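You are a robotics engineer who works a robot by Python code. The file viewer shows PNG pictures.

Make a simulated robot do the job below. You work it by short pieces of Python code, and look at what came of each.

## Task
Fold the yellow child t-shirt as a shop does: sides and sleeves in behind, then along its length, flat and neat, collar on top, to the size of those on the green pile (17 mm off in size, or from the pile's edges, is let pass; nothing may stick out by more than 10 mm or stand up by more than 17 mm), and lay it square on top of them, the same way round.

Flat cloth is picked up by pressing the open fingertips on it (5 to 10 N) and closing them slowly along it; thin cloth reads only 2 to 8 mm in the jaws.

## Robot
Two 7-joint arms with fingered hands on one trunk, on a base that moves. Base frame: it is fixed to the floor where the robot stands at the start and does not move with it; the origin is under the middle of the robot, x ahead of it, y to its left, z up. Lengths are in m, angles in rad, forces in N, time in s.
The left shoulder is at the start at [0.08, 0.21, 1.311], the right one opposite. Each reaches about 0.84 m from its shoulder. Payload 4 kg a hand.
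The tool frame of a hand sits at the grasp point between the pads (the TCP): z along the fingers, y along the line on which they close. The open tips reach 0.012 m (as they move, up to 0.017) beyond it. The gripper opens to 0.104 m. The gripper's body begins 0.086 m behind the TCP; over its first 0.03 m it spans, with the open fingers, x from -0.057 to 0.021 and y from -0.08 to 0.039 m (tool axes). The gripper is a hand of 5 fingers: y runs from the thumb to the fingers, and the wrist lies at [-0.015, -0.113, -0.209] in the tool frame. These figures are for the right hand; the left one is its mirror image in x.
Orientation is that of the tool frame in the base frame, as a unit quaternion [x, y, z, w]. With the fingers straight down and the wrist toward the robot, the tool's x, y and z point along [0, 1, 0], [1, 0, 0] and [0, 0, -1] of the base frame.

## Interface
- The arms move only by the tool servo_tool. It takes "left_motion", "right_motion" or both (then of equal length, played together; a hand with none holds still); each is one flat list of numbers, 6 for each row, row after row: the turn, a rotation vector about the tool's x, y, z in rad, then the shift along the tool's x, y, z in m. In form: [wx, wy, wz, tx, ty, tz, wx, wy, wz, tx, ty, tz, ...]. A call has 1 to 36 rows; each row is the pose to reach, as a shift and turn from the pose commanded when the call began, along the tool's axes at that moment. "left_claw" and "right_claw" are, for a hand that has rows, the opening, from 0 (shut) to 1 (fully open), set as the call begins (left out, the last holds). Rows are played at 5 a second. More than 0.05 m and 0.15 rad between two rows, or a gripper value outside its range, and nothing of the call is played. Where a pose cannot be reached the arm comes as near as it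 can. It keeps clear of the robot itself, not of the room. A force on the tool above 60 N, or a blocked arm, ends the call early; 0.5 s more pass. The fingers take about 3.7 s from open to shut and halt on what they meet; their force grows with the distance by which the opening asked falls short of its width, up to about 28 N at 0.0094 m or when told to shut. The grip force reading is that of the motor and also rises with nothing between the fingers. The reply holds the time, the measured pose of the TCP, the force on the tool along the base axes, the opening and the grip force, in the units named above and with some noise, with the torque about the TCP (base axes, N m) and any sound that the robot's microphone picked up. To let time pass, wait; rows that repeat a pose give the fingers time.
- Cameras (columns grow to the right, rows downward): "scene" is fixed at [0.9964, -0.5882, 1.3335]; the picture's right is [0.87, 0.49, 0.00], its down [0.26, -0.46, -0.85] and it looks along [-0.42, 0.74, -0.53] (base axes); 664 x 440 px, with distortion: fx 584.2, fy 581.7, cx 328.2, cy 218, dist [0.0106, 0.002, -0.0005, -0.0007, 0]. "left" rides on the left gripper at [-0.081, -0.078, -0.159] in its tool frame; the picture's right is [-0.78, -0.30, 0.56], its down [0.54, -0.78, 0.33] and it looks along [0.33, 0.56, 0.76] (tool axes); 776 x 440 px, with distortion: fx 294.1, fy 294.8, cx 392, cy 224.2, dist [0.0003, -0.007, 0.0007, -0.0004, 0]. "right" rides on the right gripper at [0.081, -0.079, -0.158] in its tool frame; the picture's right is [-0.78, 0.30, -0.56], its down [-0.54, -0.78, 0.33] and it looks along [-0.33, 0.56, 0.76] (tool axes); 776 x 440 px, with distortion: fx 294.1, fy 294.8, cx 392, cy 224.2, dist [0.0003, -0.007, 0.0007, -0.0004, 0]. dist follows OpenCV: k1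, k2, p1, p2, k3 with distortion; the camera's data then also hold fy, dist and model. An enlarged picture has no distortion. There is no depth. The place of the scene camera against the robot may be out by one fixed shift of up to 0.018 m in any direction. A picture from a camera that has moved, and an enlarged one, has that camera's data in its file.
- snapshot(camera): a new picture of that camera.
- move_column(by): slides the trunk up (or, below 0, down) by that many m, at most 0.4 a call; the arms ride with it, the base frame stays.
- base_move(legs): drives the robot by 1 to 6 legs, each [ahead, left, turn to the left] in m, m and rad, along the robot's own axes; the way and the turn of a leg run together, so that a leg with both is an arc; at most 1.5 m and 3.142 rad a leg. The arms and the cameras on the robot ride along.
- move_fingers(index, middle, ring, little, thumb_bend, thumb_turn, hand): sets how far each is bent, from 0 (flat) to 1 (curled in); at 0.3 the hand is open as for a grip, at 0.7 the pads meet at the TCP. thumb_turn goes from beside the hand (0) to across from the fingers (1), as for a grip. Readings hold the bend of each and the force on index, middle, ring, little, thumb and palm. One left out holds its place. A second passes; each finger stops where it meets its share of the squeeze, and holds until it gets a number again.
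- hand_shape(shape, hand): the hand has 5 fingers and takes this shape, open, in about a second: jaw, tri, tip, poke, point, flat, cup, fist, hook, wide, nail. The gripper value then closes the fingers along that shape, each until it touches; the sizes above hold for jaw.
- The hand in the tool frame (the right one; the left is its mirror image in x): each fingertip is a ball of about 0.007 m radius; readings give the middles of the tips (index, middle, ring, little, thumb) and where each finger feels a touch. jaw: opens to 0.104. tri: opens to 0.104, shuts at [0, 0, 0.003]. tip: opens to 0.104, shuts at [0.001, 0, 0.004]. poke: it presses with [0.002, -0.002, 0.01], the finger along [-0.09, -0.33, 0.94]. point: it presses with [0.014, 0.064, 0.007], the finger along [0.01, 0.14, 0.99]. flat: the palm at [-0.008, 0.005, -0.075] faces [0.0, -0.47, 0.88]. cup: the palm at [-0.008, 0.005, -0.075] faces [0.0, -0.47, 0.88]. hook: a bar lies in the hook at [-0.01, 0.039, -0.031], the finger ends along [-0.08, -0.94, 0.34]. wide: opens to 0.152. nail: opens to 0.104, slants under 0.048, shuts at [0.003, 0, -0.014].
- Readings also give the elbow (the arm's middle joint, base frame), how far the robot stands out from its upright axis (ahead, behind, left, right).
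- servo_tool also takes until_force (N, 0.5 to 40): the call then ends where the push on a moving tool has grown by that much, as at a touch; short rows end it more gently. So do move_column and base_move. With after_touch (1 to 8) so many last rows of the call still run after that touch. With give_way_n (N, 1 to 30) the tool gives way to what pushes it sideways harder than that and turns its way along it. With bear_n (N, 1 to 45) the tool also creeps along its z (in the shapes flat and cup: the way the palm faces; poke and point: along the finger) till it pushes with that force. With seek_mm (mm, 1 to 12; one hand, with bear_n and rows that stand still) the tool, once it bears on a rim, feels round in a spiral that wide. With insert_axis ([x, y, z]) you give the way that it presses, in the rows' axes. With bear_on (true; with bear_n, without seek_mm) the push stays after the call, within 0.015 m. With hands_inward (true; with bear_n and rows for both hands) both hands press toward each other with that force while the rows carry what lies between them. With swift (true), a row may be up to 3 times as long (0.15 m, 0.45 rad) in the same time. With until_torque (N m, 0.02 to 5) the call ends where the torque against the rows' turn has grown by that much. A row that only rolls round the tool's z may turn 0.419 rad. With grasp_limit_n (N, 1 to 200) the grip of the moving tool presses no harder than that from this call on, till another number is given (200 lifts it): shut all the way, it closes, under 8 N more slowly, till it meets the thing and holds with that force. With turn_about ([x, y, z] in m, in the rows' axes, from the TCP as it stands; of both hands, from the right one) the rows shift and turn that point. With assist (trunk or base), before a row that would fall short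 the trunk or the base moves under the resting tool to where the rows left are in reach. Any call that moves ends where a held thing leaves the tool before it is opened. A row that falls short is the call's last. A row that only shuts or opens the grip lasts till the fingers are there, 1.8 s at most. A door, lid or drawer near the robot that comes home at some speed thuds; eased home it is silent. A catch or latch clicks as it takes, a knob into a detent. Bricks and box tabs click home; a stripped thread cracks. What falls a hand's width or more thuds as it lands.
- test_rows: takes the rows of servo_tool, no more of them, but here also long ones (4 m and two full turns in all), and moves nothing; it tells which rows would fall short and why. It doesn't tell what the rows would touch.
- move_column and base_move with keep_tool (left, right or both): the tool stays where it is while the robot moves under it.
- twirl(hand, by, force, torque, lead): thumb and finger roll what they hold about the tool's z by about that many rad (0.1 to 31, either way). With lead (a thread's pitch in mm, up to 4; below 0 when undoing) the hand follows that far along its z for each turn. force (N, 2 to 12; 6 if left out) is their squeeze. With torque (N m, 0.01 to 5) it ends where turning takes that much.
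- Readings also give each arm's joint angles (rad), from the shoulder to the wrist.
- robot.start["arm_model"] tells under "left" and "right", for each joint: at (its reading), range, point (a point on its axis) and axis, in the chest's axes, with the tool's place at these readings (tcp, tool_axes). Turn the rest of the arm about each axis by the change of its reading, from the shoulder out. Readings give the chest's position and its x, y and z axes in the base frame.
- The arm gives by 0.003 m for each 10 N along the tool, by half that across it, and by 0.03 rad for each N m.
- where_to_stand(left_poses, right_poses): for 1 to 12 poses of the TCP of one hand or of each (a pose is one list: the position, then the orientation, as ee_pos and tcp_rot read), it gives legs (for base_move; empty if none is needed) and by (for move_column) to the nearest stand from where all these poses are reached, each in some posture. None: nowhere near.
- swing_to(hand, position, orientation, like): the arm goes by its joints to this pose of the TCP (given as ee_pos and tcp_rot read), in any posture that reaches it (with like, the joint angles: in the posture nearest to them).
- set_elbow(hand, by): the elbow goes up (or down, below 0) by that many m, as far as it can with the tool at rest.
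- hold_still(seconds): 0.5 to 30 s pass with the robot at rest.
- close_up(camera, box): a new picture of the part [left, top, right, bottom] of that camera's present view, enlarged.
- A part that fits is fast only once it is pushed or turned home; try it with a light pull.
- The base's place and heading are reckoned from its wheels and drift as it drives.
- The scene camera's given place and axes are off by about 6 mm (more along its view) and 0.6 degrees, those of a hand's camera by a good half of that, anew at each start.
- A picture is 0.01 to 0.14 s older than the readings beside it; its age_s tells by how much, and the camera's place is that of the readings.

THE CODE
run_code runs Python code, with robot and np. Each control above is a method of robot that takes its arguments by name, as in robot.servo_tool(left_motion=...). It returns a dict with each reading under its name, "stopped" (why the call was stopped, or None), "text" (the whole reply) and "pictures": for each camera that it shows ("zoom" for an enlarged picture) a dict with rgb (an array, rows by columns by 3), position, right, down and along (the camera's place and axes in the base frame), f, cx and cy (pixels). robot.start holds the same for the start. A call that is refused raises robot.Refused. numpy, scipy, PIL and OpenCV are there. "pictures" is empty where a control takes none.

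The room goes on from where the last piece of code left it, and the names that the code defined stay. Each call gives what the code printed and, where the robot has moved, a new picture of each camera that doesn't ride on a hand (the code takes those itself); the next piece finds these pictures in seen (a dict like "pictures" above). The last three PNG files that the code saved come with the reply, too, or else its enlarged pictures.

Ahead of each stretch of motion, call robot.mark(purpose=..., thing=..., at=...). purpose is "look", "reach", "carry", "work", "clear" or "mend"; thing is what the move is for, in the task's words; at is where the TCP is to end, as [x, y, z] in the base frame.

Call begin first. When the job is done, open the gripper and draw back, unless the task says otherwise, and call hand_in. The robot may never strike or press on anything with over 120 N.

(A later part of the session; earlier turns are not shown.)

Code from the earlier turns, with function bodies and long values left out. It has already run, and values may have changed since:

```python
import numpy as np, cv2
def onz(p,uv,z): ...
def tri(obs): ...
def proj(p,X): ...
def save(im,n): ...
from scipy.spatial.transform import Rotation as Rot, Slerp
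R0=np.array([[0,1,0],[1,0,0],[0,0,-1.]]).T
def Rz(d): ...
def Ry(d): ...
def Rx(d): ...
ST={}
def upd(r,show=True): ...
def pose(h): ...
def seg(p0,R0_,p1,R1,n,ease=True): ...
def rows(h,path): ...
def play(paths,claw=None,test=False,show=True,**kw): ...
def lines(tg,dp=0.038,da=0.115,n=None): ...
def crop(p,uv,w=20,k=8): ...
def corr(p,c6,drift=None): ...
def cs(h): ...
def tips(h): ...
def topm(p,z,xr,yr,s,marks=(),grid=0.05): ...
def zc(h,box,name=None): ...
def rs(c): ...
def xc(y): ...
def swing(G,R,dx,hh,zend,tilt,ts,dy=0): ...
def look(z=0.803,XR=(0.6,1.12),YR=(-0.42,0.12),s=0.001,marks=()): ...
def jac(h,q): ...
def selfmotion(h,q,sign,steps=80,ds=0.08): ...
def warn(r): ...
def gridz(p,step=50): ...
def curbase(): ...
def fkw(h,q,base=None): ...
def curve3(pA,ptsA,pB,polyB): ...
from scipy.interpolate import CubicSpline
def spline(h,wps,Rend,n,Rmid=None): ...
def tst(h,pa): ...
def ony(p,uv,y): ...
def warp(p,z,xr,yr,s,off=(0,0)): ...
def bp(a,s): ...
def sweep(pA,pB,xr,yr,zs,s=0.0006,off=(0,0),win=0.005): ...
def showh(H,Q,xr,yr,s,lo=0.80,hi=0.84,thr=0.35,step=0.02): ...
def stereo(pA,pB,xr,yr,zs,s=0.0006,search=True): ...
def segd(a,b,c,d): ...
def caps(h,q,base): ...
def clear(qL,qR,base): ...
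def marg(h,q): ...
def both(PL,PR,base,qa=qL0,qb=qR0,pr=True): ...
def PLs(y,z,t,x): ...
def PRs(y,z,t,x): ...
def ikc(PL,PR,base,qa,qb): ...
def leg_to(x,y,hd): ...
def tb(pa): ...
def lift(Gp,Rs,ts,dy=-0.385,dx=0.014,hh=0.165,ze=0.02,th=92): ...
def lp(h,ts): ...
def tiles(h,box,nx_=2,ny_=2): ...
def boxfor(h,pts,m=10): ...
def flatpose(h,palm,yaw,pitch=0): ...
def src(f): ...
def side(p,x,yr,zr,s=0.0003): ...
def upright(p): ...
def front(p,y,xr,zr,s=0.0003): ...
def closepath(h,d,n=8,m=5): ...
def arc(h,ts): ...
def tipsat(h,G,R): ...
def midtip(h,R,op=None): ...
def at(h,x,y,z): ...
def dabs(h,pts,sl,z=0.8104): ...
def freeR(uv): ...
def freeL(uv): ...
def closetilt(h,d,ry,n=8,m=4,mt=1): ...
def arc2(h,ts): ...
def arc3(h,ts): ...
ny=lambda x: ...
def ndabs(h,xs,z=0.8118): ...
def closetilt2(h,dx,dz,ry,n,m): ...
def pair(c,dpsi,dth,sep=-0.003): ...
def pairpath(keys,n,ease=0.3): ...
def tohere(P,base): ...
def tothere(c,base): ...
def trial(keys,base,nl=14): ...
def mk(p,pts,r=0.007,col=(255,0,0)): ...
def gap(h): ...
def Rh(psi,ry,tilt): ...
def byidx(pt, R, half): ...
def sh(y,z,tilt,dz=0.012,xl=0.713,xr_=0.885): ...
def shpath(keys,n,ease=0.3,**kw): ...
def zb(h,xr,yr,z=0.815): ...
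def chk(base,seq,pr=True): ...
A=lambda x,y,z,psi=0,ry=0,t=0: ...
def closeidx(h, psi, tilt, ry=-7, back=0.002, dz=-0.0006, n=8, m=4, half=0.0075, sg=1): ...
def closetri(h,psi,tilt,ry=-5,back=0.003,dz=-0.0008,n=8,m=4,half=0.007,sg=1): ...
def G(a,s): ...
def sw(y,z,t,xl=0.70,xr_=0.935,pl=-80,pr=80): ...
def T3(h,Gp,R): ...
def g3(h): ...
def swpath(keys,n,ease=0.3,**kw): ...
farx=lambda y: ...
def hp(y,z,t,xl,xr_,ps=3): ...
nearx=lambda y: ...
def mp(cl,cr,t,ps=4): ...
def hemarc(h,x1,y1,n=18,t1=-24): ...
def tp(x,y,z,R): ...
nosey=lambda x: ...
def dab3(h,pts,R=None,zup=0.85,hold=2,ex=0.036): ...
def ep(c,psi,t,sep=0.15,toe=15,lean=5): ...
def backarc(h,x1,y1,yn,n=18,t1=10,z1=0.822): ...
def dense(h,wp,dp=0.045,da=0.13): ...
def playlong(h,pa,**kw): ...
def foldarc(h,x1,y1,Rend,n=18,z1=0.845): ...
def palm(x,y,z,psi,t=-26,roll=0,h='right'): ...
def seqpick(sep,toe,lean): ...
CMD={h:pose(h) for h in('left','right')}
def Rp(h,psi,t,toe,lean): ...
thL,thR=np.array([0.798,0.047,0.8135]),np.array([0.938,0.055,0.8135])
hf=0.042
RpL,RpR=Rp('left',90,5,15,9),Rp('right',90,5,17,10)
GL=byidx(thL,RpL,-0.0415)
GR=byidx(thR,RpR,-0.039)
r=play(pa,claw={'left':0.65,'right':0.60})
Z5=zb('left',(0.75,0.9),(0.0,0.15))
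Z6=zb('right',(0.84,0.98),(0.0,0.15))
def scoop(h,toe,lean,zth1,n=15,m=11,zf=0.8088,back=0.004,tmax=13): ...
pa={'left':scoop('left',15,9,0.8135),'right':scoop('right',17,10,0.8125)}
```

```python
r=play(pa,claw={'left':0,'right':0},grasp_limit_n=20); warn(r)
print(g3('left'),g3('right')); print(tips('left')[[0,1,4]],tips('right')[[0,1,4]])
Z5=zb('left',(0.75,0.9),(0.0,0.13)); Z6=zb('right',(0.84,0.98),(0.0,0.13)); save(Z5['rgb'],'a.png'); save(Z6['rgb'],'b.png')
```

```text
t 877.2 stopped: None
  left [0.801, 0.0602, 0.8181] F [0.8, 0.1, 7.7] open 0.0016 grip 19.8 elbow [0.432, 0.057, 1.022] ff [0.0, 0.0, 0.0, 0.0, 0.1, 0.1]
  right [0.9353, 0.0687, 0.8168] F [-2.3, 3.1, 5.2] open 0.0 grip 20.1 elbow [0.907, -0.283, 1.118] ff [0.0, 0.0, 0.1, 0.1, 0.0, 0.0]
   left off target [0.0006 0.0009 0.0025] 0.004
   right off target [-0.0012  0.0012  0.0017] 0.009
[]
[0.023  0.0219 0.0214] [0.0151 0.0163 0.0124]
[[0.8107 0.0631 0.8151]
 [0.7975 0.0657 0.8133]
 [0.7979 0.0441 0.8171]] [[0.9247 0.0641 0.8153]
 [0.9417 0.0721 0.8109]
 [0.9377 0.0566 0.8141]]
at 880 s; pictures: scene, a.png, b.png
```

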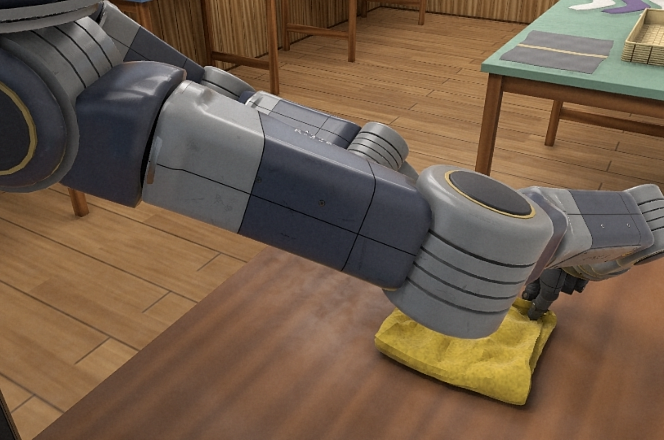

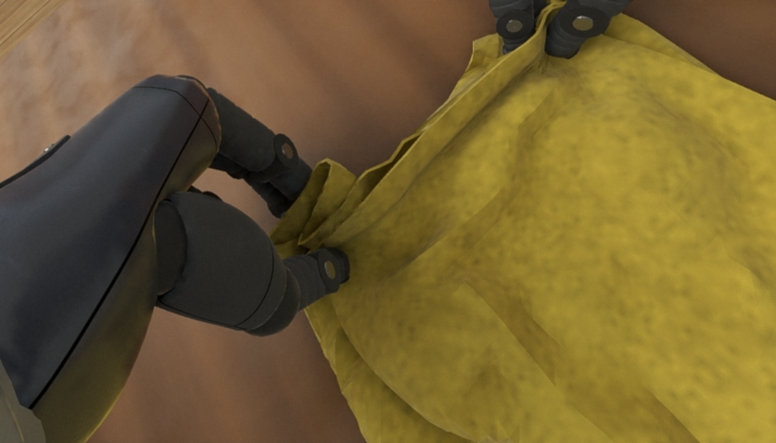

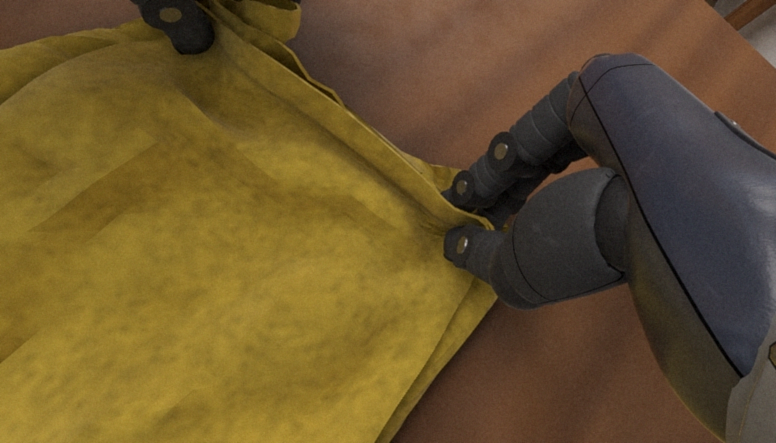

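```python
robot.mark(purpose='carry',thing='folded yellow t-shirt',at=[0.80,0.055,0.845])
tg={'left':(CMD['left'][0]+np.array([0,-0.003,0.026]),Rp('left',90,6,15,9)),'right':(CMD['right'][0]+np.array([0,-0.003,0.026]),Rp('right',90,6,17,10))}
r=play(lines(tg,n=3)); warn(r); print(g3('left'),g3('right'))
save(zb('left',(0.88,0.98),(0.02,0.13))['rgb'],'a.png'); save(zb('right',(0.86,0.98),(0.0,0.13))['rgb'],'b.png'); save(zb('scene',(0.88,1.0),(-0.02,0.14))['rgb'],'c.png')
```

```text
t 881.5 stopped: None
  left [0.8006, 0.0555, 0.8403] F [0.7, -1.3, -0.2] open 0.0004 grip 20.2 elbow [0.438, 0.062, 1.031] ff [0.0, 0.0, 0.0, 0.0, 0.0, 0.1]
  right [0.9358, 0.0645, 0.8402] F [-1.4, 0.6, -1.0] open 0.0 grip 20.7 elbow [0.915, -0.291, 1.134] ff [0.0, 0.0, 0.0, 0.0, 0.0, 0.0]
   left off target [-0.0004 -0.0017 -0.0038] 0.006
   right off target [ 0.0005 -0.0012 -0.0026] 0.003
[]
[0.0204 0.021  0.0198] [0.0151 0.0151 0.0116]
at 882 s; pictures: scene, a.png, b.png, c.png
```

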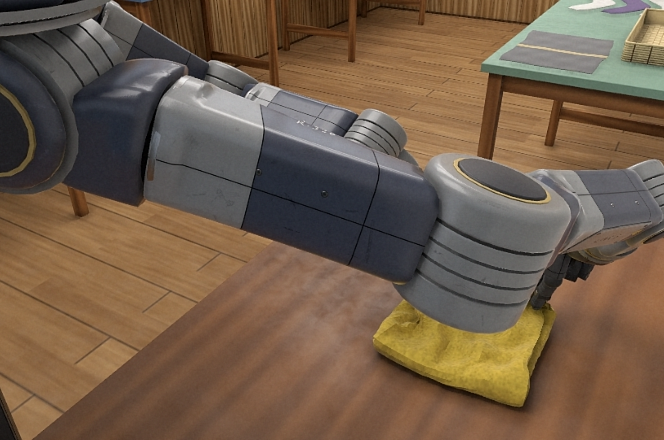

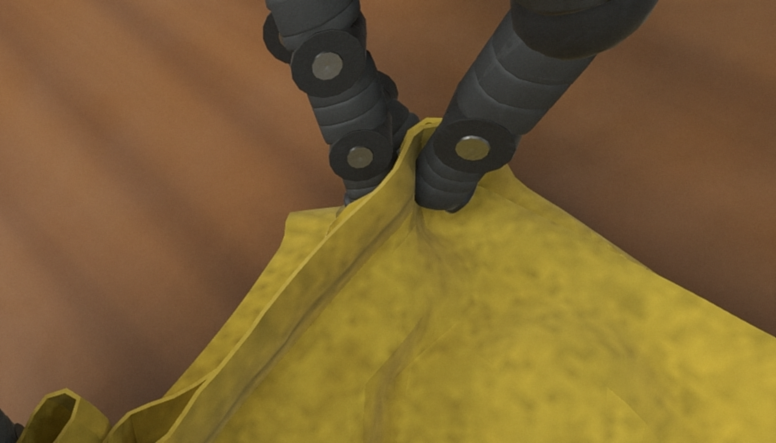

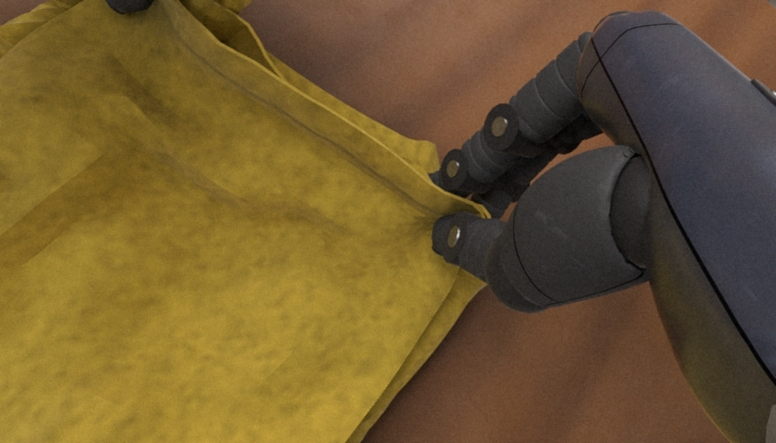

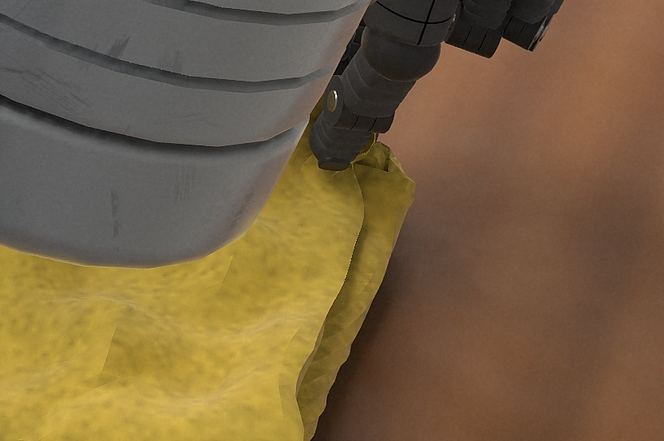

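```python
Z5=zb('left',(0.88,0.98),(0.02,0.13)); Z6=zb('right',(0.86,0.98),(0.0,0.13)); Z8=zb('scene',(0.88,1.0),(-0.02,0.14))
print(tri([(Z5,(288,212)),(Z6,(437,142))]), tri([(Z5,(508,168)),(Z8,(415,182))]), tri([(Z5,(508,168)),(Z8,(385,145))]))
print(onz(Z8,(415,182),0.812),onz(Z8,(385,145),0.815))
save(zb('right',(0.76,0.88),(0.0,0.12),0.83)['rgb'],'a.png'); save(zb('left',(0.76,0.88),(0.0,0.12),0.83)['rgb'],'b.png')
```

```text
(array([0.9114, 0.0781, 0.8271]), [0.0003, 0.0003]) (array([0.9559, 0.0459, 0.8352]), [0.0063, 0.0063]) (array([0.9456, 0.0397, 0.8508]), [0.0058, 0.0058])
[0.9581 0.0838 0.812 ] [0.9456 0.0944 0.815 ]
at 882 s; pictures: a.png, b.png
```

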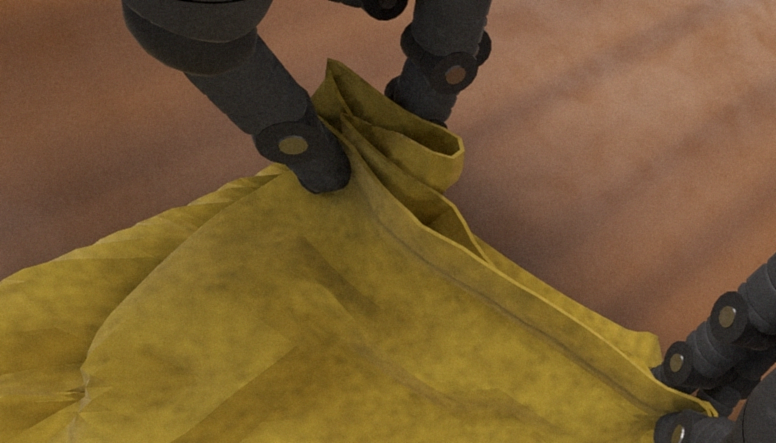

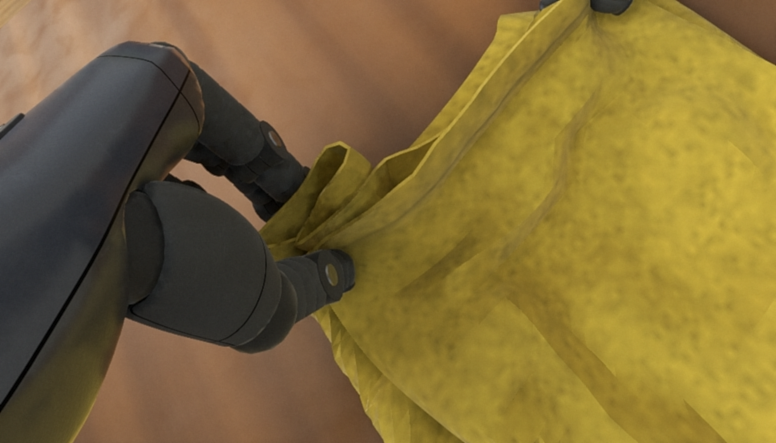

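```python
Zs0=zc('scene',[480,250,620,400])
tg={'left':(CMD['left'][0]+np.array([0,-0.014,0.042]),Rp('left',90,0,15,9)),'right':(CMD['right'][0]+np.array([0,-0.014,0.042]),Rp('right',90,0,17,10))}
r=play(lines(tg,n=4)); warn(r); print(g3('left'),g3('right'))
Z5=zb('left',(0.78,0.98),(0.0,0.11),0.87); Z6=zb('right',(0.76,0.98),(0.0,0.11),0.87); Zs1=zc('scene',[480,250,620,400])
save(Z5['rgb'],'a.png'); save(Z6['rgb'],'b.png'); save(np.hstack([Zs0['rgb'],Zs1['rgb']]),'c.png')
```

```text
t 883.0 stopped: None
  left [0.8008, 0.0424, 0.882] F [1.3, -0.8, -0.4] open 0.0004 grip 20.7 elbow [0.451, 0.063, 1.044] ff [0.0, 0.0, 0.1, 0.0, 0.0, 0.0]
  right [0.9366, 0.0508, 0.8824] F [-1.8, -0.4, -2.1] open 0.0 grip 20.0 elbow [0.929, -0.3359, 1.148] ff [0.0, 0.0, 0.0, 0.0, 0.0, 0.0]
   left off target [ 0.0002  0.0009 -0.0003] 0.009
   right off target [0.0008 0.0003 0.0002] 0.003
[]
[0.0204 0.0208 0.0194] [0.0151 0.016  0.0118]
at 883 s; pictures: scene, a.png, b.png, c.png
```

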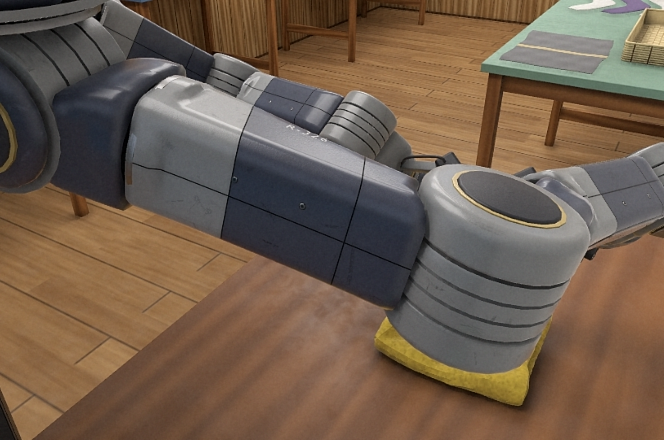

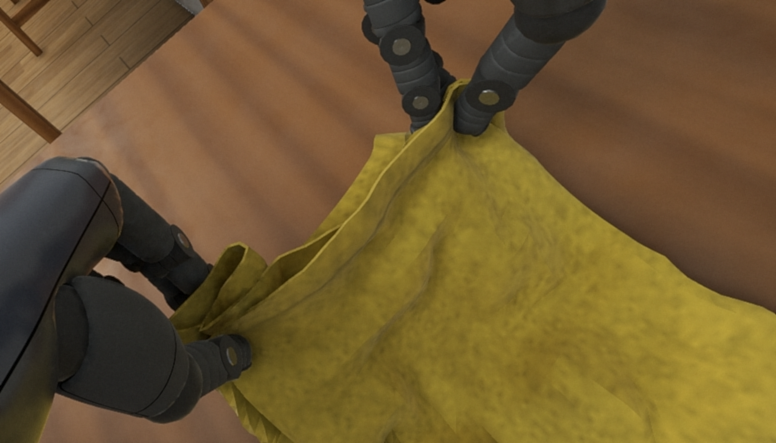

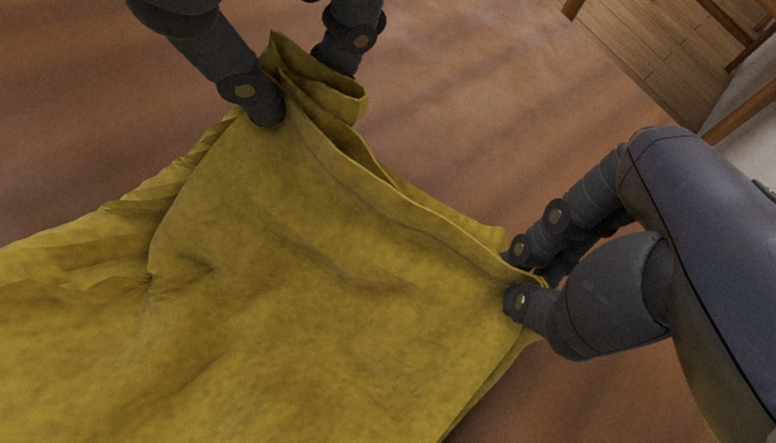

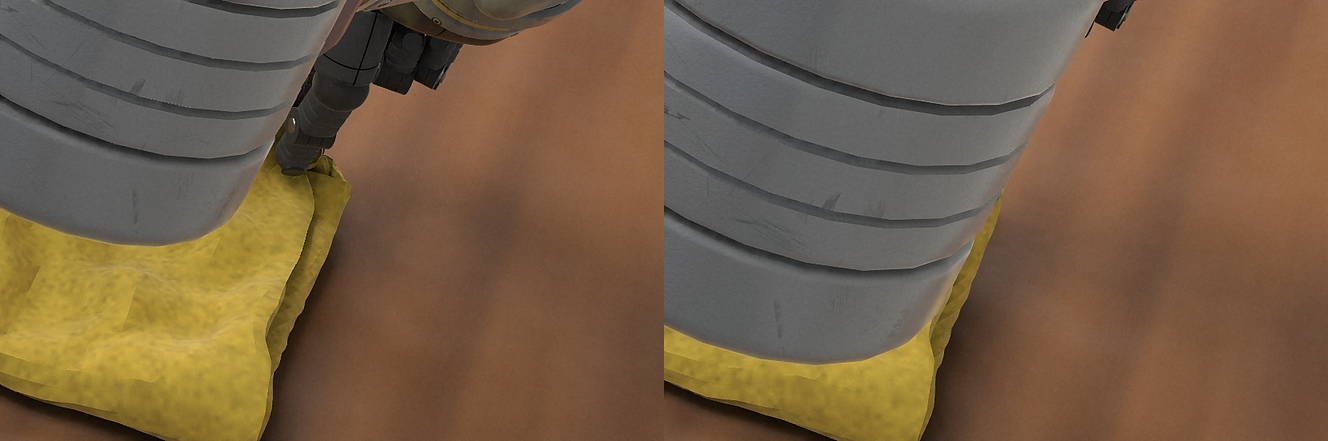

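```python
print(tri([(Z5,(376,135)),(Z6,(503,228))]))
def hp(c,psi,t,sep=0.135,toeL=18,toeR=15,lean=9):
    o=Rz(psi)@np.array([0,sep/2,0]); c=np.array(c,float)
    return (c+o,Rp('left',psi,t,toeL,lean)),(c-o,Rp('right',psi,t,toeR,lean))
qa=np.array(ST['left_joint angles']); qb=np.array(ST['right_joint angles'])
f=lambda o:[tuple(float(v) for v in k) for k in o]
lift=[hp((0.871,0.0,0.935),93.5,-4),hp((0.873,-0.06,0.975),93.5,-9),hp((0.872,-0.095,1.01),91,-13),hp((0.845,-0.09,1.07),72,-20)]
print(f(chk(curbase(),lift)))
for base in((0.42,-0.56,-10,1.21),(0.45,-0.56,-10,1.21),(0.47,-0.56,-12,1.21),(0.45,-0.56,-18,1.21)):
    lay=[hp((0.85,-0.82,1.07),6.5,-20),hp((0.98,-0.77,1.08),6.5,-22),hp((1.15,-0.765,1.045),6.5,-32),hp((1.08,-0.77,0.985),6.5,-38),hp((1.02,-0.772,0.93),6.5,-44),hp((0.985,-0.775,0.885),6.5,-48),hp((0.92,-0.775,0.89),6.5,-48)]
    print(base,f(chk(base,lay)))
```

```text
(array([0.9101, 0.0625, 0.8747]), [0.0002, 0.0002])
[(0.0, 0.35, 0.027), (0.0, 0.25, 0.027), (0.0, 0.19, 0.027), (0.0, 0.21, 0.027)]
(0.42, -0.56, -10, 1.21) [(0.0, 0.46, 0.027), (0.0, 0.73, 0.027), (0.0, 0.79, 0.027), (0.0, 1.15, 0.027), (0.0, 1.17, 0.027), (0.0, 1.12, 0.027), (0.0, 1.03, 0.027)]
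(0.45, -0.56, -10, 1.21) [(0.0, 0.22, 0.028), (0.0, 0.43, 0.027), (0.0, 0.98, 0.027), (0.0, 1.14, 0.027), (0.0, 1.09, 0.027), (0.0, 1.1, 0.027), (0.0, 0.95, 0.027)]
(0.47, -0.56, -12, 1.21) [(0.0, 0.18, 0.027), (0.0, 0.38, 0.028), (0.0, 0.99, 0.027), (0.0, 1.04, 0.027), (0.0, 1.02, 0.027), (0.0, 1.09, 0.027), (0.0, 0.91, 0.027)]
(0.45, -0.56, -18, 1.21) [(0.0, 0.17, 0.027), (0.0, 0.38, 0.028), (0.0, 0.79, 0.027), (0.0, 1.0, 0.027), (0.0, 0.98, 0.027), (0.0, 1.07, 0.027), (0.0, 0.96, 0.027)]
at 883 s; pictures: none, as the robot has not moved
```

```python
from scipy.interpolate import PchipInterpolator
def twopath(keys,n,**kw):
    # keys: list of (x,y,z,psi,t); first = present state
    K=np.array(keys,float); d=np.r_[0,np.cumsum(np.linalg.norm(np.diff(K[:,:3],axis=0),axis=1)+0.0015*np.abs(np.diff(K[:,3]))+1e-4)]; d/=d[-1]
    sp=CubicSpline(d,K[:,:3],bc_type='natural'); an=PchipInterpolator(d,K[:,3:])
    P0=hp(K[0,:3],*K[0,3:],**kw); out={'left':[],'right':[]}
    for i in range(1,n+1):
        t=i/n; t=0.7*t+0.3*t*t*(3-2*t); P=hp(sp(t),*an(t),**kw); w=max(0,1-t*2.5)
        for j,h in enumerate(('left','right')):
            dp=CMD[h][0]-P0[j][0]; dr=Rot.from_matrix(CMD[h][1]@P0[j][1].T).as_rotvec()
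            out[h].append((P[j][0]+w*dp,Rot.from_rotvec(w*dr).as_matrix()@P[j][1]))
    return out
robot.mark(purpose='carry',thing='folded yellow t-shirt',at=[0.785,-0.068,1.07])
pa=twopath([(0.8687,0.0466,0.882,93.5,0),(0.871,0.003,0.935,93.5,-4),(0.873,-0.055,0.975,93.5,-9),(0.872,-0.092,1.012,91,-13),(0.848,-0.09,1.07,72,-20)],17)
print(tb(pa))
r=play(pa); warn(r); print(g3('left'),g3('right'))
save(cs('left')['rgb'],'a.png'); save(cs('right')['rgb'],'b.png')
```

```text
every row is in reach
left fingertips at the last pose, as now bent (base frame): [[0.79, -0.068, 1.068], [0.779, -0.061, 1.067], [0.744, -0.076, 1.128], [0.733, -0.071, 1.132], [0.776, -0.081, 1.061]]
right fingertips at the last pose, as now bent (base frame): [[0.9, -0.111, 1.068], [0.92, -0.11, 1.066], [0.939, -0.14, 1.127], [0.951, -0.142, 1.131], [0.91, -0.121, 1.063]]
t 887.7 stopped: None
  left [0.7827, -0.0701, 1.0694] F [0.3, -1.4, 0.9] open 0.0004 grip 19.8 elbow [0.519, 0.064, 1.254] ff [0.0, 0.1, 0.0, 0.1, 0.0, 0.1]
  right [0.9105, -0.1106, 1.07] F [-0.2, 0.7, 0.2] open 0.0 grip 19.8 elbow [0.858, -0.586, 1.221] ff [0.0, 0.0, 0.0, 0.1, 0.0, 0.0]
   left off target [-0.0011 -0.001  -0.0006] 0.005
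   right off target [-0.0017  0.0003  0.    ] 0.008
[]
[0.0201 0.0195 0.0184] [0.0151 0.016  0.0118]
at 888 s; pictures: scene, a.png, b.png
```

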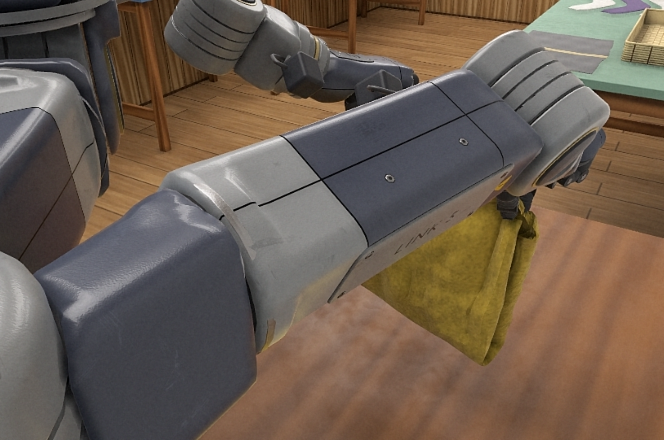

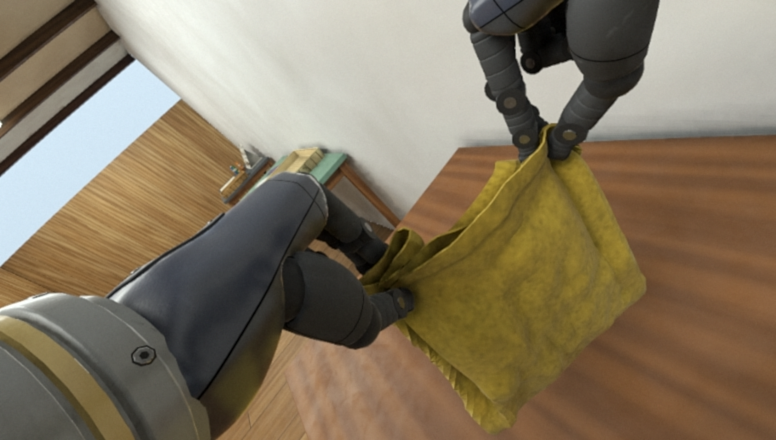

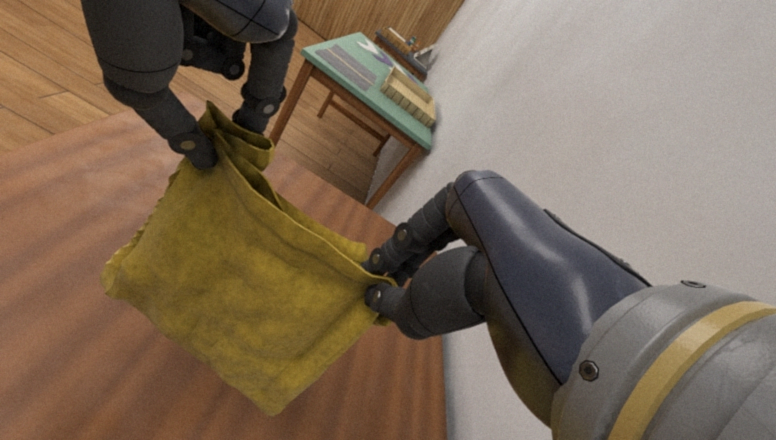

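```python
robot.mark(purpose='carry',thing='folded yellow t-shirt',at=[0.83,-0.77,1.07])
lg=leg_to(0.43,-0.555,-10); print(lg)
r=upd(robot.base_move(legs=[lg])); print(ST['robot x, y, heading']); warn(r); print(g3('left'),g3('right'))
CMD={h:pose(h) for h in('left','right')}
pl=cs('left'); pr=cs('right'); save(pl['rgb'],'a.png'); save(pr['rgb'],'b.png')
```

```text
[-0.08157913070827863, -0.22967766923681904, -1.122532925199433]
t 891.7 stopped: None
  left [0.8115, -0.7713, 1.0695] F [0.2, -0.5, 2.3] open 0.0 grip 19.5 elbow [0.82, -0.476, 1.254] ff [0.0, 0.0, 0.0, 0.0, 0.0, 0.0]
  right [0.8292, -0.9049, 1.0702] F [-0.3, 0.7, 1.0] open 0.0 grip 20.3 elbow [0.376, -1.06, 1.224] ff [0.1, 0.0, 0.0, 0.0, 0.0, 0.0]
[0.4314, -0.5499, -0.183]
[]
[0.017  0.0231 0.0165] [0.0149 0.0144 0.0105]
at 893 s; pictures: scene, a.png, b.png
```

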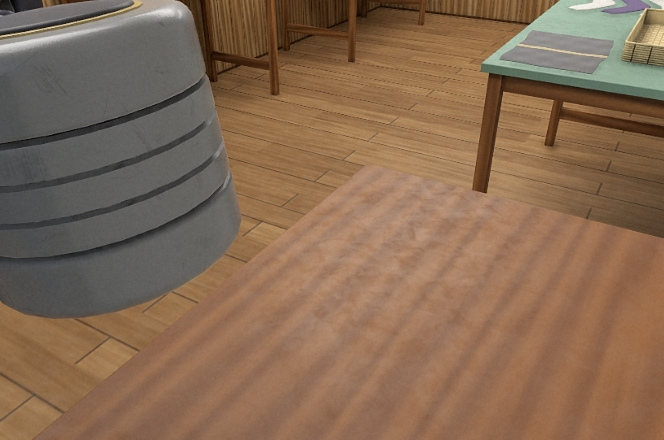

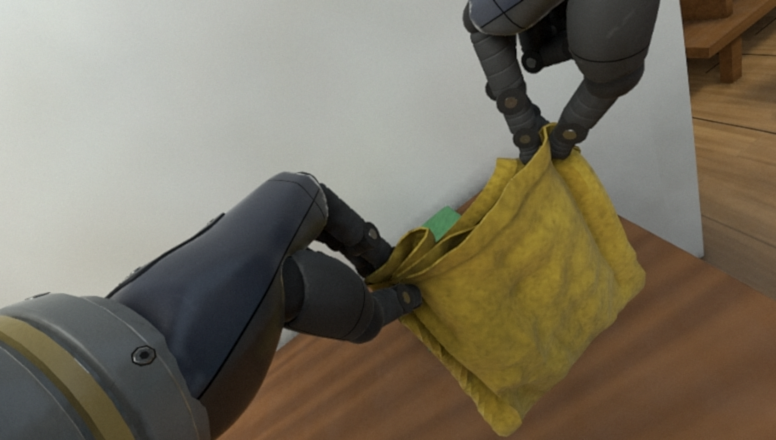

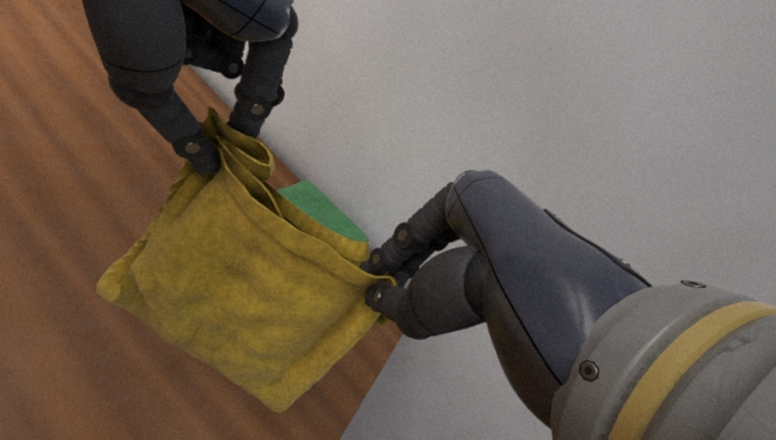

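```python
print([onz(pl,uv,0.802).round(3) for uv in((272,355),(300,334),(462,207),(620,216),(776,300))])
print([onz(pr,uv,0.802).round(3) for uv in((190,70),(290,172),(400,338),(342,438))])
print('green',onz(pr,(307,181),0.849),onz(pr,(367,236),0.849),onz(pl,(448,207),0.849),onz(pl,(424,224),0.849))
print('nose',tri([(pl,(508,435)),(pr,(100,290))]),tri([(pl,(645,283)),(pr,(280,411))]))
print('tip',tri([(pl,(498,158)),(pr,(367,243))]))
```

```text
[array([ 1.19 , -0.301,  0.802]), array([ 1.185, -0.396,  0.802]), array([ 1.174, -0.873,  0.802]), array([ 0.934, -1.012,  0.802]), array([ 0.769, -1.01 ,  0.802])]
[array([ 1.179, -0.284,  0.802]), array([ 1.177, -0.619,  0.802]), array([ 1.066, -1.018,  0.802]), array([ 0.876, -1.017,  0.802])]
green [ 1.1352 -0.6821  0.849 ] [ 1.1478 -0.8428  0.849 ] [ 1.1397 -0.8479  0.849 ] [ 1.1464 -0.7906  0.849 ]
nose (array([ 0.7638, -0.7533,  0.905 ]), [0.0016, 0.0016]) (array([ 0.8118, -0.9284,  0.8779]), [0.0014, 0.0014])
tip (array([ 0.8436, -0.8799,  1.0667]), [0.0013, 0.0013])
at 893 s; pictures: none, as the robot has not moved
```

```python
Zg=zc('right',[260,160,390,260]); Zg2=zc('left',[400,180,490,260]); save(np.vstack([Zg['rgb'],Zg2['rgb']]),'a.png')
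ZL=zc('left',[350,110,670,439]); ZR=zc('right',[80,90,420,430]); save(ZL['rgb'],'b.png'); save(ZR['rgb'],'c.png')
```

```text
at 893 s; pictures: a.png, b.png, c.png
```

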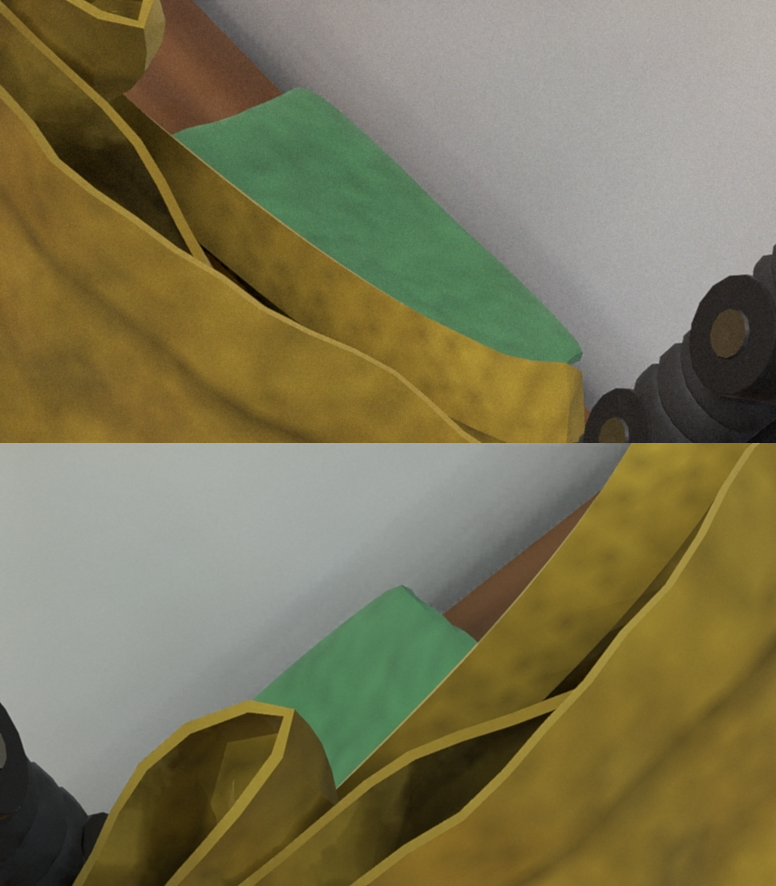

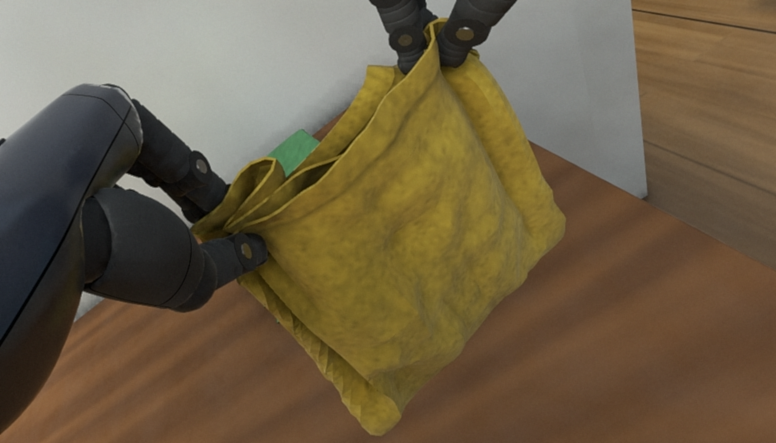

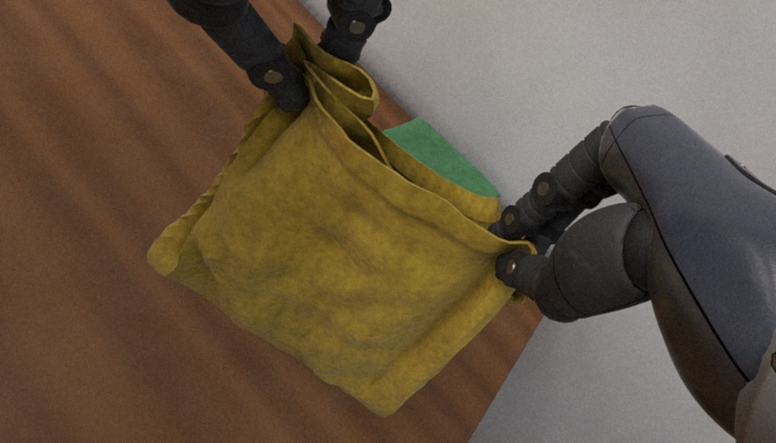

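```python
print('green R',tri([(Zg,(581,353)),(Zg2,(402,586-443))]),onz(Zg,(581,353),0.848),onz(Zg2,(402,143),0.848),'L',onz(Zg,(303,88),0.848),onz(Zg,(175,134),0.848),onz(Zg2,(478,200),0.848),onz(Zg,(440,212),0.848))
for n,a,b in(('noseL',(378,435),(153,266)),('noseR',(565,228),(385,416)),('shR',(478,55),(522,302)),('tipR',(368,66),(499,197))): print(n,tri([(ZL,a),(ZR,b)]))
# plane sweep in the hands' frame
def vsweep(pA,pB,c,psi,lat,zr,ds,s=0.0006):
    u=Rz(psi)@np.array([1,0,0]); v=Rz(psi)@np.array([0,1,0]); L,Z=np.meshgrid(np.arange(lat[1],lat[0],-s),np.arange(zr[1],zr[0],-s)); out=[]; ims=[]
    g=lambda p:cv2.cvtColor(np.ascontiguousarray(p['rgb']),cv2.COLOR_RGB2GRAY).astype(np.float32)
    A_,B_=g(pA),g(pB)
    for d in ds:
        P=c+d*u+L[...,None]*v+Z[...,None]*np.array([0,0,1.]); W=[]
        for p,I in((pA,A_),(pB,B_)):
            uv=proj(p,P).reshape(*L.shape,2).astype(np.float32); w=cv2.remap(I,uv[...,0],uv[...,1],cv2.INTER_LINEAR); w=cv2.GaussianBlur(w,(0,0),1.2); W.append(w-cv2.GaussianBlur(w,(0,0),6))
        b=lambda x:cv2.GaussianBlur(x,(0,0),11); out.append(b(W[0]*W[1])/np.sqrt(b(W[0]**2)*b(W[1]**2)+1e-6))
    C=np.array(out); return ds[C.argmax(0)],C.max(0),L,Z
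c=(CMD['left'][0]+CMD['right'][0])/2; print(c)
D,Qv,L_,Z_=vsweep(ZL,ZR,c,7.5,(-0.11,0.11),(-0.21,0.02),np.arange(-0.07,0.03,0.002))
im=cv2.applyColorMap(np.clip((D+0.07)/0.1*255,0,255).astype(np.uint8),cv2.COLORMAP_TURBO)[...,::-1].copy(); im[Qv<0.3]=0
for i in range(0,D.shape[0],33):
    for j in range(17,D.shape[1],33):
        if Qv[i,j]>0.3: cv2.putText(im,f'{D[i,j]*1000:.0f}',(j-10,i+4),0,0.35,(255,255,255),1)
u=Rz(7.5)@np.array([1,0,0]); v=Rz(7.5)@np.array([0,1,0]); Ds=cv2.medianBlur(D.astype(np.float32),5)
P=c+Ds[...,None]*u+L_[...,None]*v+Z_[...,None]*np.array([0,0,1.]); uv=proj(ZL,P).reshape(*L_.shape,2).astype(np.float32)
save(cv2.resize(np.hstack([im,cv2.remap(np.ascontiguousarray(ZL['rgb']),uv[...,0],uv[...,1],cv2.INTER_LINEAR)]),None,fx=1.6,fy=1.6),'a.png')
```

```text
green R (array([ 1.1536, -0.8495,  0.8414]), [0.0004, 0.0004]) [ 1.144  -0.8505  0.848 ] [ 1.1449 -0.8489  0.848 ] L [ 1.1364 -0.6783  0.848 ] [ 1.056  -0.6808  0.848 ] [ 1.0928 -0.854   0.848 ] [ 1.1436 -0.7606  0.848 ]
noseL (array([ 0.7724, -0.7436,  0.8767]), [0.0006, 0.0006])
noseR (array([ 0.81 , -0.928,  0.883]), [0.0003, 0.0003])
shR (array([ 0.8414, -0.9325,  1.027 ]), [0.001, 0.001])
tipR (array([ 0.8459, -0.8796,  1.0658]), [0.0017, 0.0017])
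[ 0.8204 -0.8381  1.0698]
at 893 s; pictures: a.png
```

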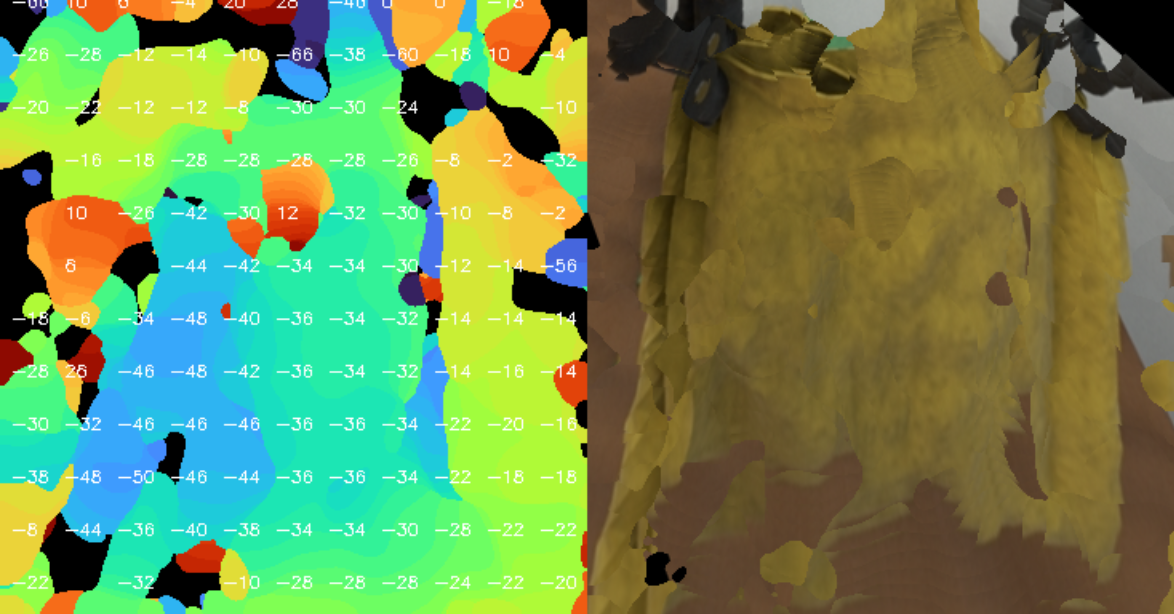

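```python
robot.mark(purpose='carry',thing='folded yellow t-shirt onto the green pile',at=[1.04,-0.70,1.075])
c=(CMD['left'][0]+CMD['right'][0])/2
pa=twopath([(*c,7.4,-20),(0.93,-0.795,1.08,5,-32),(1.04,-0.771,1.075,3,-46)],12)
print(tb(pa)); qa=np.array(ST['left_joint angles']); qb=np.array(ST['right_joint angles'])
print(f(chk(curbase(),[hp((1.04,-0.771,1.075),3,-46),hp((1.135,-0.77,1.06),3,-58),hp((1.135,-0.77,1.04),3,-58),hp((1.06,-0.77,1.0),4,-55),hp((0.962,-0.777,0.878),6,-46)])))
r=play(pa); warn(r); print(g3('left'),g3('right'))
pl=cs('left'); pr=cs('right'); save(pl['rgb'],'a.png'); save(pr['rgb'],'b.png')
```

```text
every row is in reach
left fingertips at the last pose, as now bent (base frame): [[1.04, -0.714, 1.073], [1.043, -0.698, 1.074], [0.994, -0.671, 1.12], [0.992, -0.659, 1.124], [1.029, -0.707, 1.061]]
right fingertips at the last pose, as now bent (base frame): [[1.041, -0.828, 1.071], [1.049, -0.847, 1.073], [1.003, -0.876, 1.118], [1.004, -0.889, 1.122], [1.039, -0.842, 1.065]]
[(0.0, 0.97, 0.027), (0.0, 1.06, 0.027), (0.0, 1.02, 0.027), (0.0, 1.17, 0.027), (0.0, 1.08, 0.027)]
t 897.3 stopped: None
  left [1.0365, -0.7042, 1.0747] F [-0.5, 0.4, 1.9] open 0.0 grip 19.9 elbow [0.842, -0.359, 1.261] ff [0.0, 0.0, 0.0, 0.0, 0.0, 0.1]
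  right [1.0439, -0.8383, 1.0747] F [-1.5, 1.6, 2.2] open 0.0 grip 20.3 elbow [0.559, -0.989, 1.021] ff [0.1, 0.0, 0.0, 0.1, 0.1, 0.1]
   left off target [ 0.     -0.0006 -0.0003] 0.002
   right off target [ 0.0004  0.0001 -0.0003] 0.003
[]
[0.0186 0.0197 0.0168] [0.0149 0.0144 0.0105]
at 898 s; pictures: scene, a.png, b.png
```

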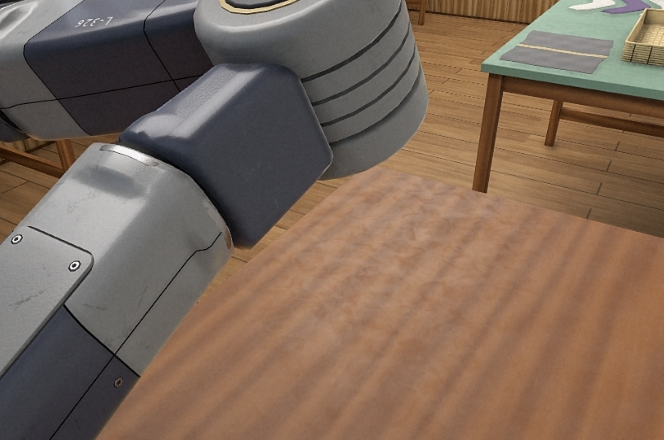

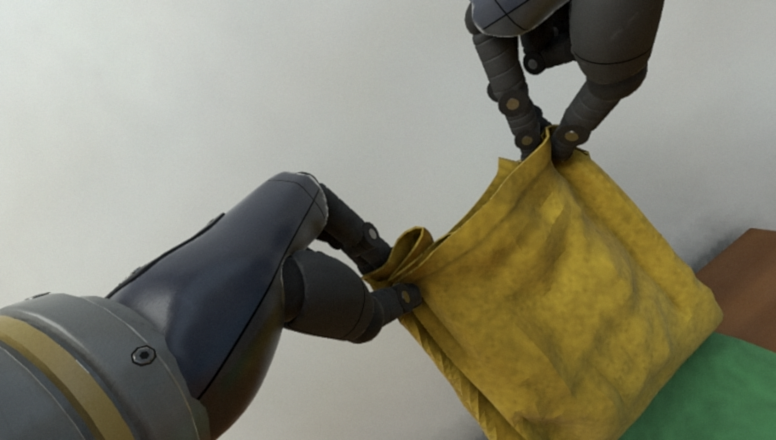

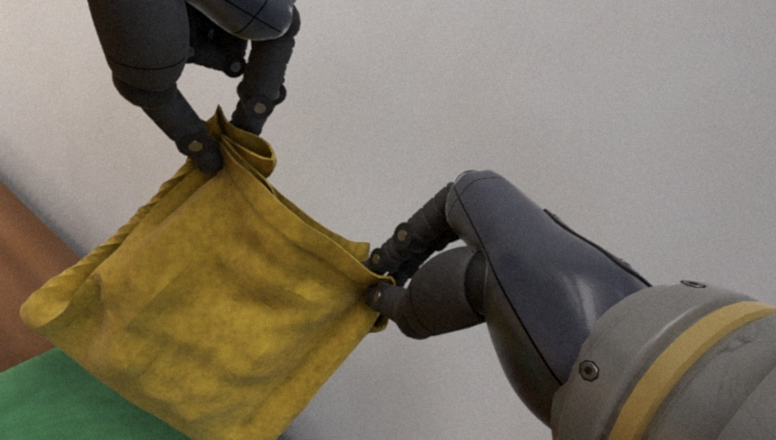

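```python
ZL=zc('left',[380,110,775,439]); ZR=zc('right',[0,90,420,439])
c=(CMD['left'][0]+CMD['right'][0])/2; print(c)
for z in(0.88,0.885,0.89): print(z,onz(pl,(719,320),z),onz(pr,(24,320),z))
print('pile edges',onz(pl,(716,333),0.848),onz(pl,(775,353),0.848),onz(pr,(55,347),0.848),onz(pr,(0,372),0.848))
print('wall',onz(pl,(750,228),0.802),onz(pl,(698,272),0.802),onz(pr,(0,182),0.802),onz(pr,(80,257),0.802))
def showv(ZL,ZR,c,psi,lo=-0.05,hi=0.05):
    D,Qv,L_,Z_=vsweep(ZL,ZR,c,psi,(-0.11,0.11),(-0.21,0.02),np.arange(lo,hi,0.002))
    im=cv2.applyColorMap(np.clip((D-lo)/(hi-lo)*255,0,255).astype(np.uint8),cv2.COLORMAP_TURBO)[...,::-1].copy(); im[Qv<0.3]=0
    for i in range(0,D.shape[0],33):
        for j in range(17,D.shape[1],33):
            if Qv[i,j]>0.3: cv2.putText(im,f'{D[i,j]*1000:.0f}',(j-10,i+4),0,0.35,(255,255,255),1)
    return cv2.resize(im,None,fx=1.6,fy=1.6)
save(showv(ZL,ZR,c,3),'a.png'); save(ZL['rgb'],'b.png'); save(ZR['rgb'],'c.png')
```

```text
[ 1.0402 -0.7712  1.0747]
0.88 [ 1.0527 -0.856   0.88  ] [ 1.0366 -0.6678  0.88  ]
0.885 [ 1.0484 -0.8536  0.885 ] [ 1.0328 -0.671   0.885 ]
0.89 [ 1.044  -0.8513  0.89  ] [ 1.029  -0.6741  0.89  ]
pile edges [ 1.074  -0.8592  0.848 ] [ 1.0371 -0.8638  0.848 ] [ 1.0621 -0.6808  0.848 ] [ 1.0266 -0.6827  0.848 ]
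wall [ 1.1759 -1.0145  0.802 ] [ 1.1774 -0.9394  0.802 ] [ 1.1878 -0.4121  0.802 ] [ 1.1884 -0.5544  0.802 ]
at 898 s; pictures: a.png, b.png, c.png
```

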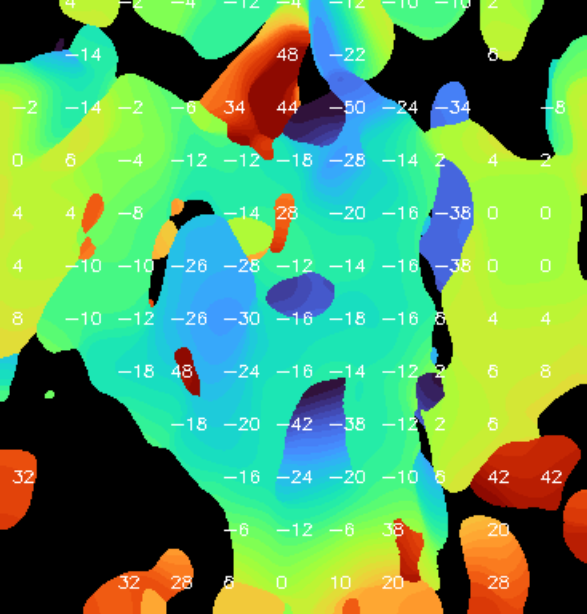

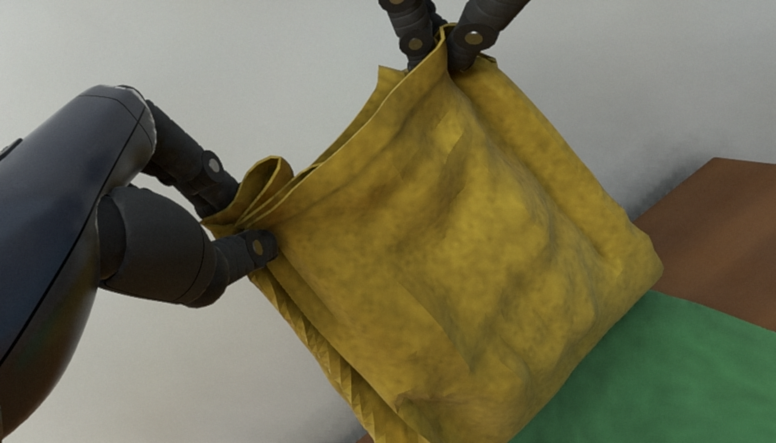

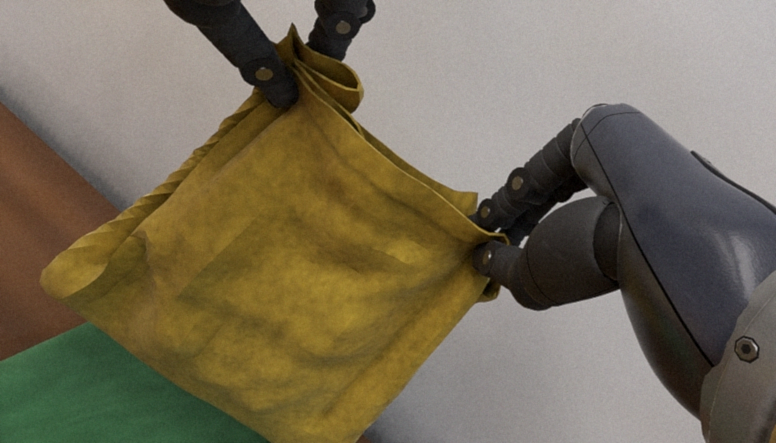

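```python
robot.mark(purpose='carry',thing='folded yellow t-shirt onto the green pile',at=[1.138,-0.705,1.056])
pa=twopath([(*c,3,-46),(1.10,-0.772,1.071,2.5,-52),(1.141,-0.7725,1.056,2.5,-55)],9)
print(tb(pa))
r=play(pa); warn(r); print(g3('left'),g3('right'))
pl=cs('left'); pr=cs('right'); save(pl['rgb'],'a.png'); save(pr['rgb'],'b.png')
ZL=zc('left',[380,110,775,439]); ZR=zc('right',[0,90,420,439]); c=(CMD['left'][0]+CMD['right'][0])/2
save(showv(ZL,ZR,c,2.5),'c.png'); print(tips('left')[[0,1]],tips('right')[[0,1]])
```

```text
every row is in reach
left fingertips at the last pose, as now bent (base frame): [[1.143, -0.715, 1.056], [1.145, -0.699, 1.056], [1.089, -0.671, 1.095], [1.087, -0.66, 1.098], [1.133, -0.708, 1.042]]
right fingertips at the last pose, as now bent (base frame): [[1.142, -0.83, 1.052], [1.15, -0.848, 1.055], [1.097, -0.878, 1.092], [1.097, -0.89, 1.096], [1.14, -0.843, 1.045]]
t 900.7 stopped: None
  left [1.1378, -0.7055, 1.0559] F [-1.4, -0.2, 2.2] open 0.0 grip 19.6 elbow [0.846, -0.374, 1.227] ff [0.0, 0.0, 0.0, 0.0, 0.0, 0.1]
  right [1.1434, -0.8405, 1.0558] F [-0.6, 1.3, 2.0] open 0.0 grip 19.7 elbow [0.628, -0.938, 1.014] ff [0.0, 0.0, 0.0, 0.1, 0.0, 0.0]
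   left off target [-0.0003 -0.0004 -0.0001] 0.003
   right off target [-0.0005 -0.0006 -0.0002] 0.008
[]
[0.0186 0.0197 0.0168] [0.0149 0.0144 0.0105]
[[ 1.1423 -0.7148  1.056 ]
 [ 1.1444 -0.6995  1.0561]] [[ 1.1422 -0.8298  1.0513]
 [ 1.1494 -0.8483  1.0553]]
at 901 s; pictures: scene, a.png, b.png, c.png
```

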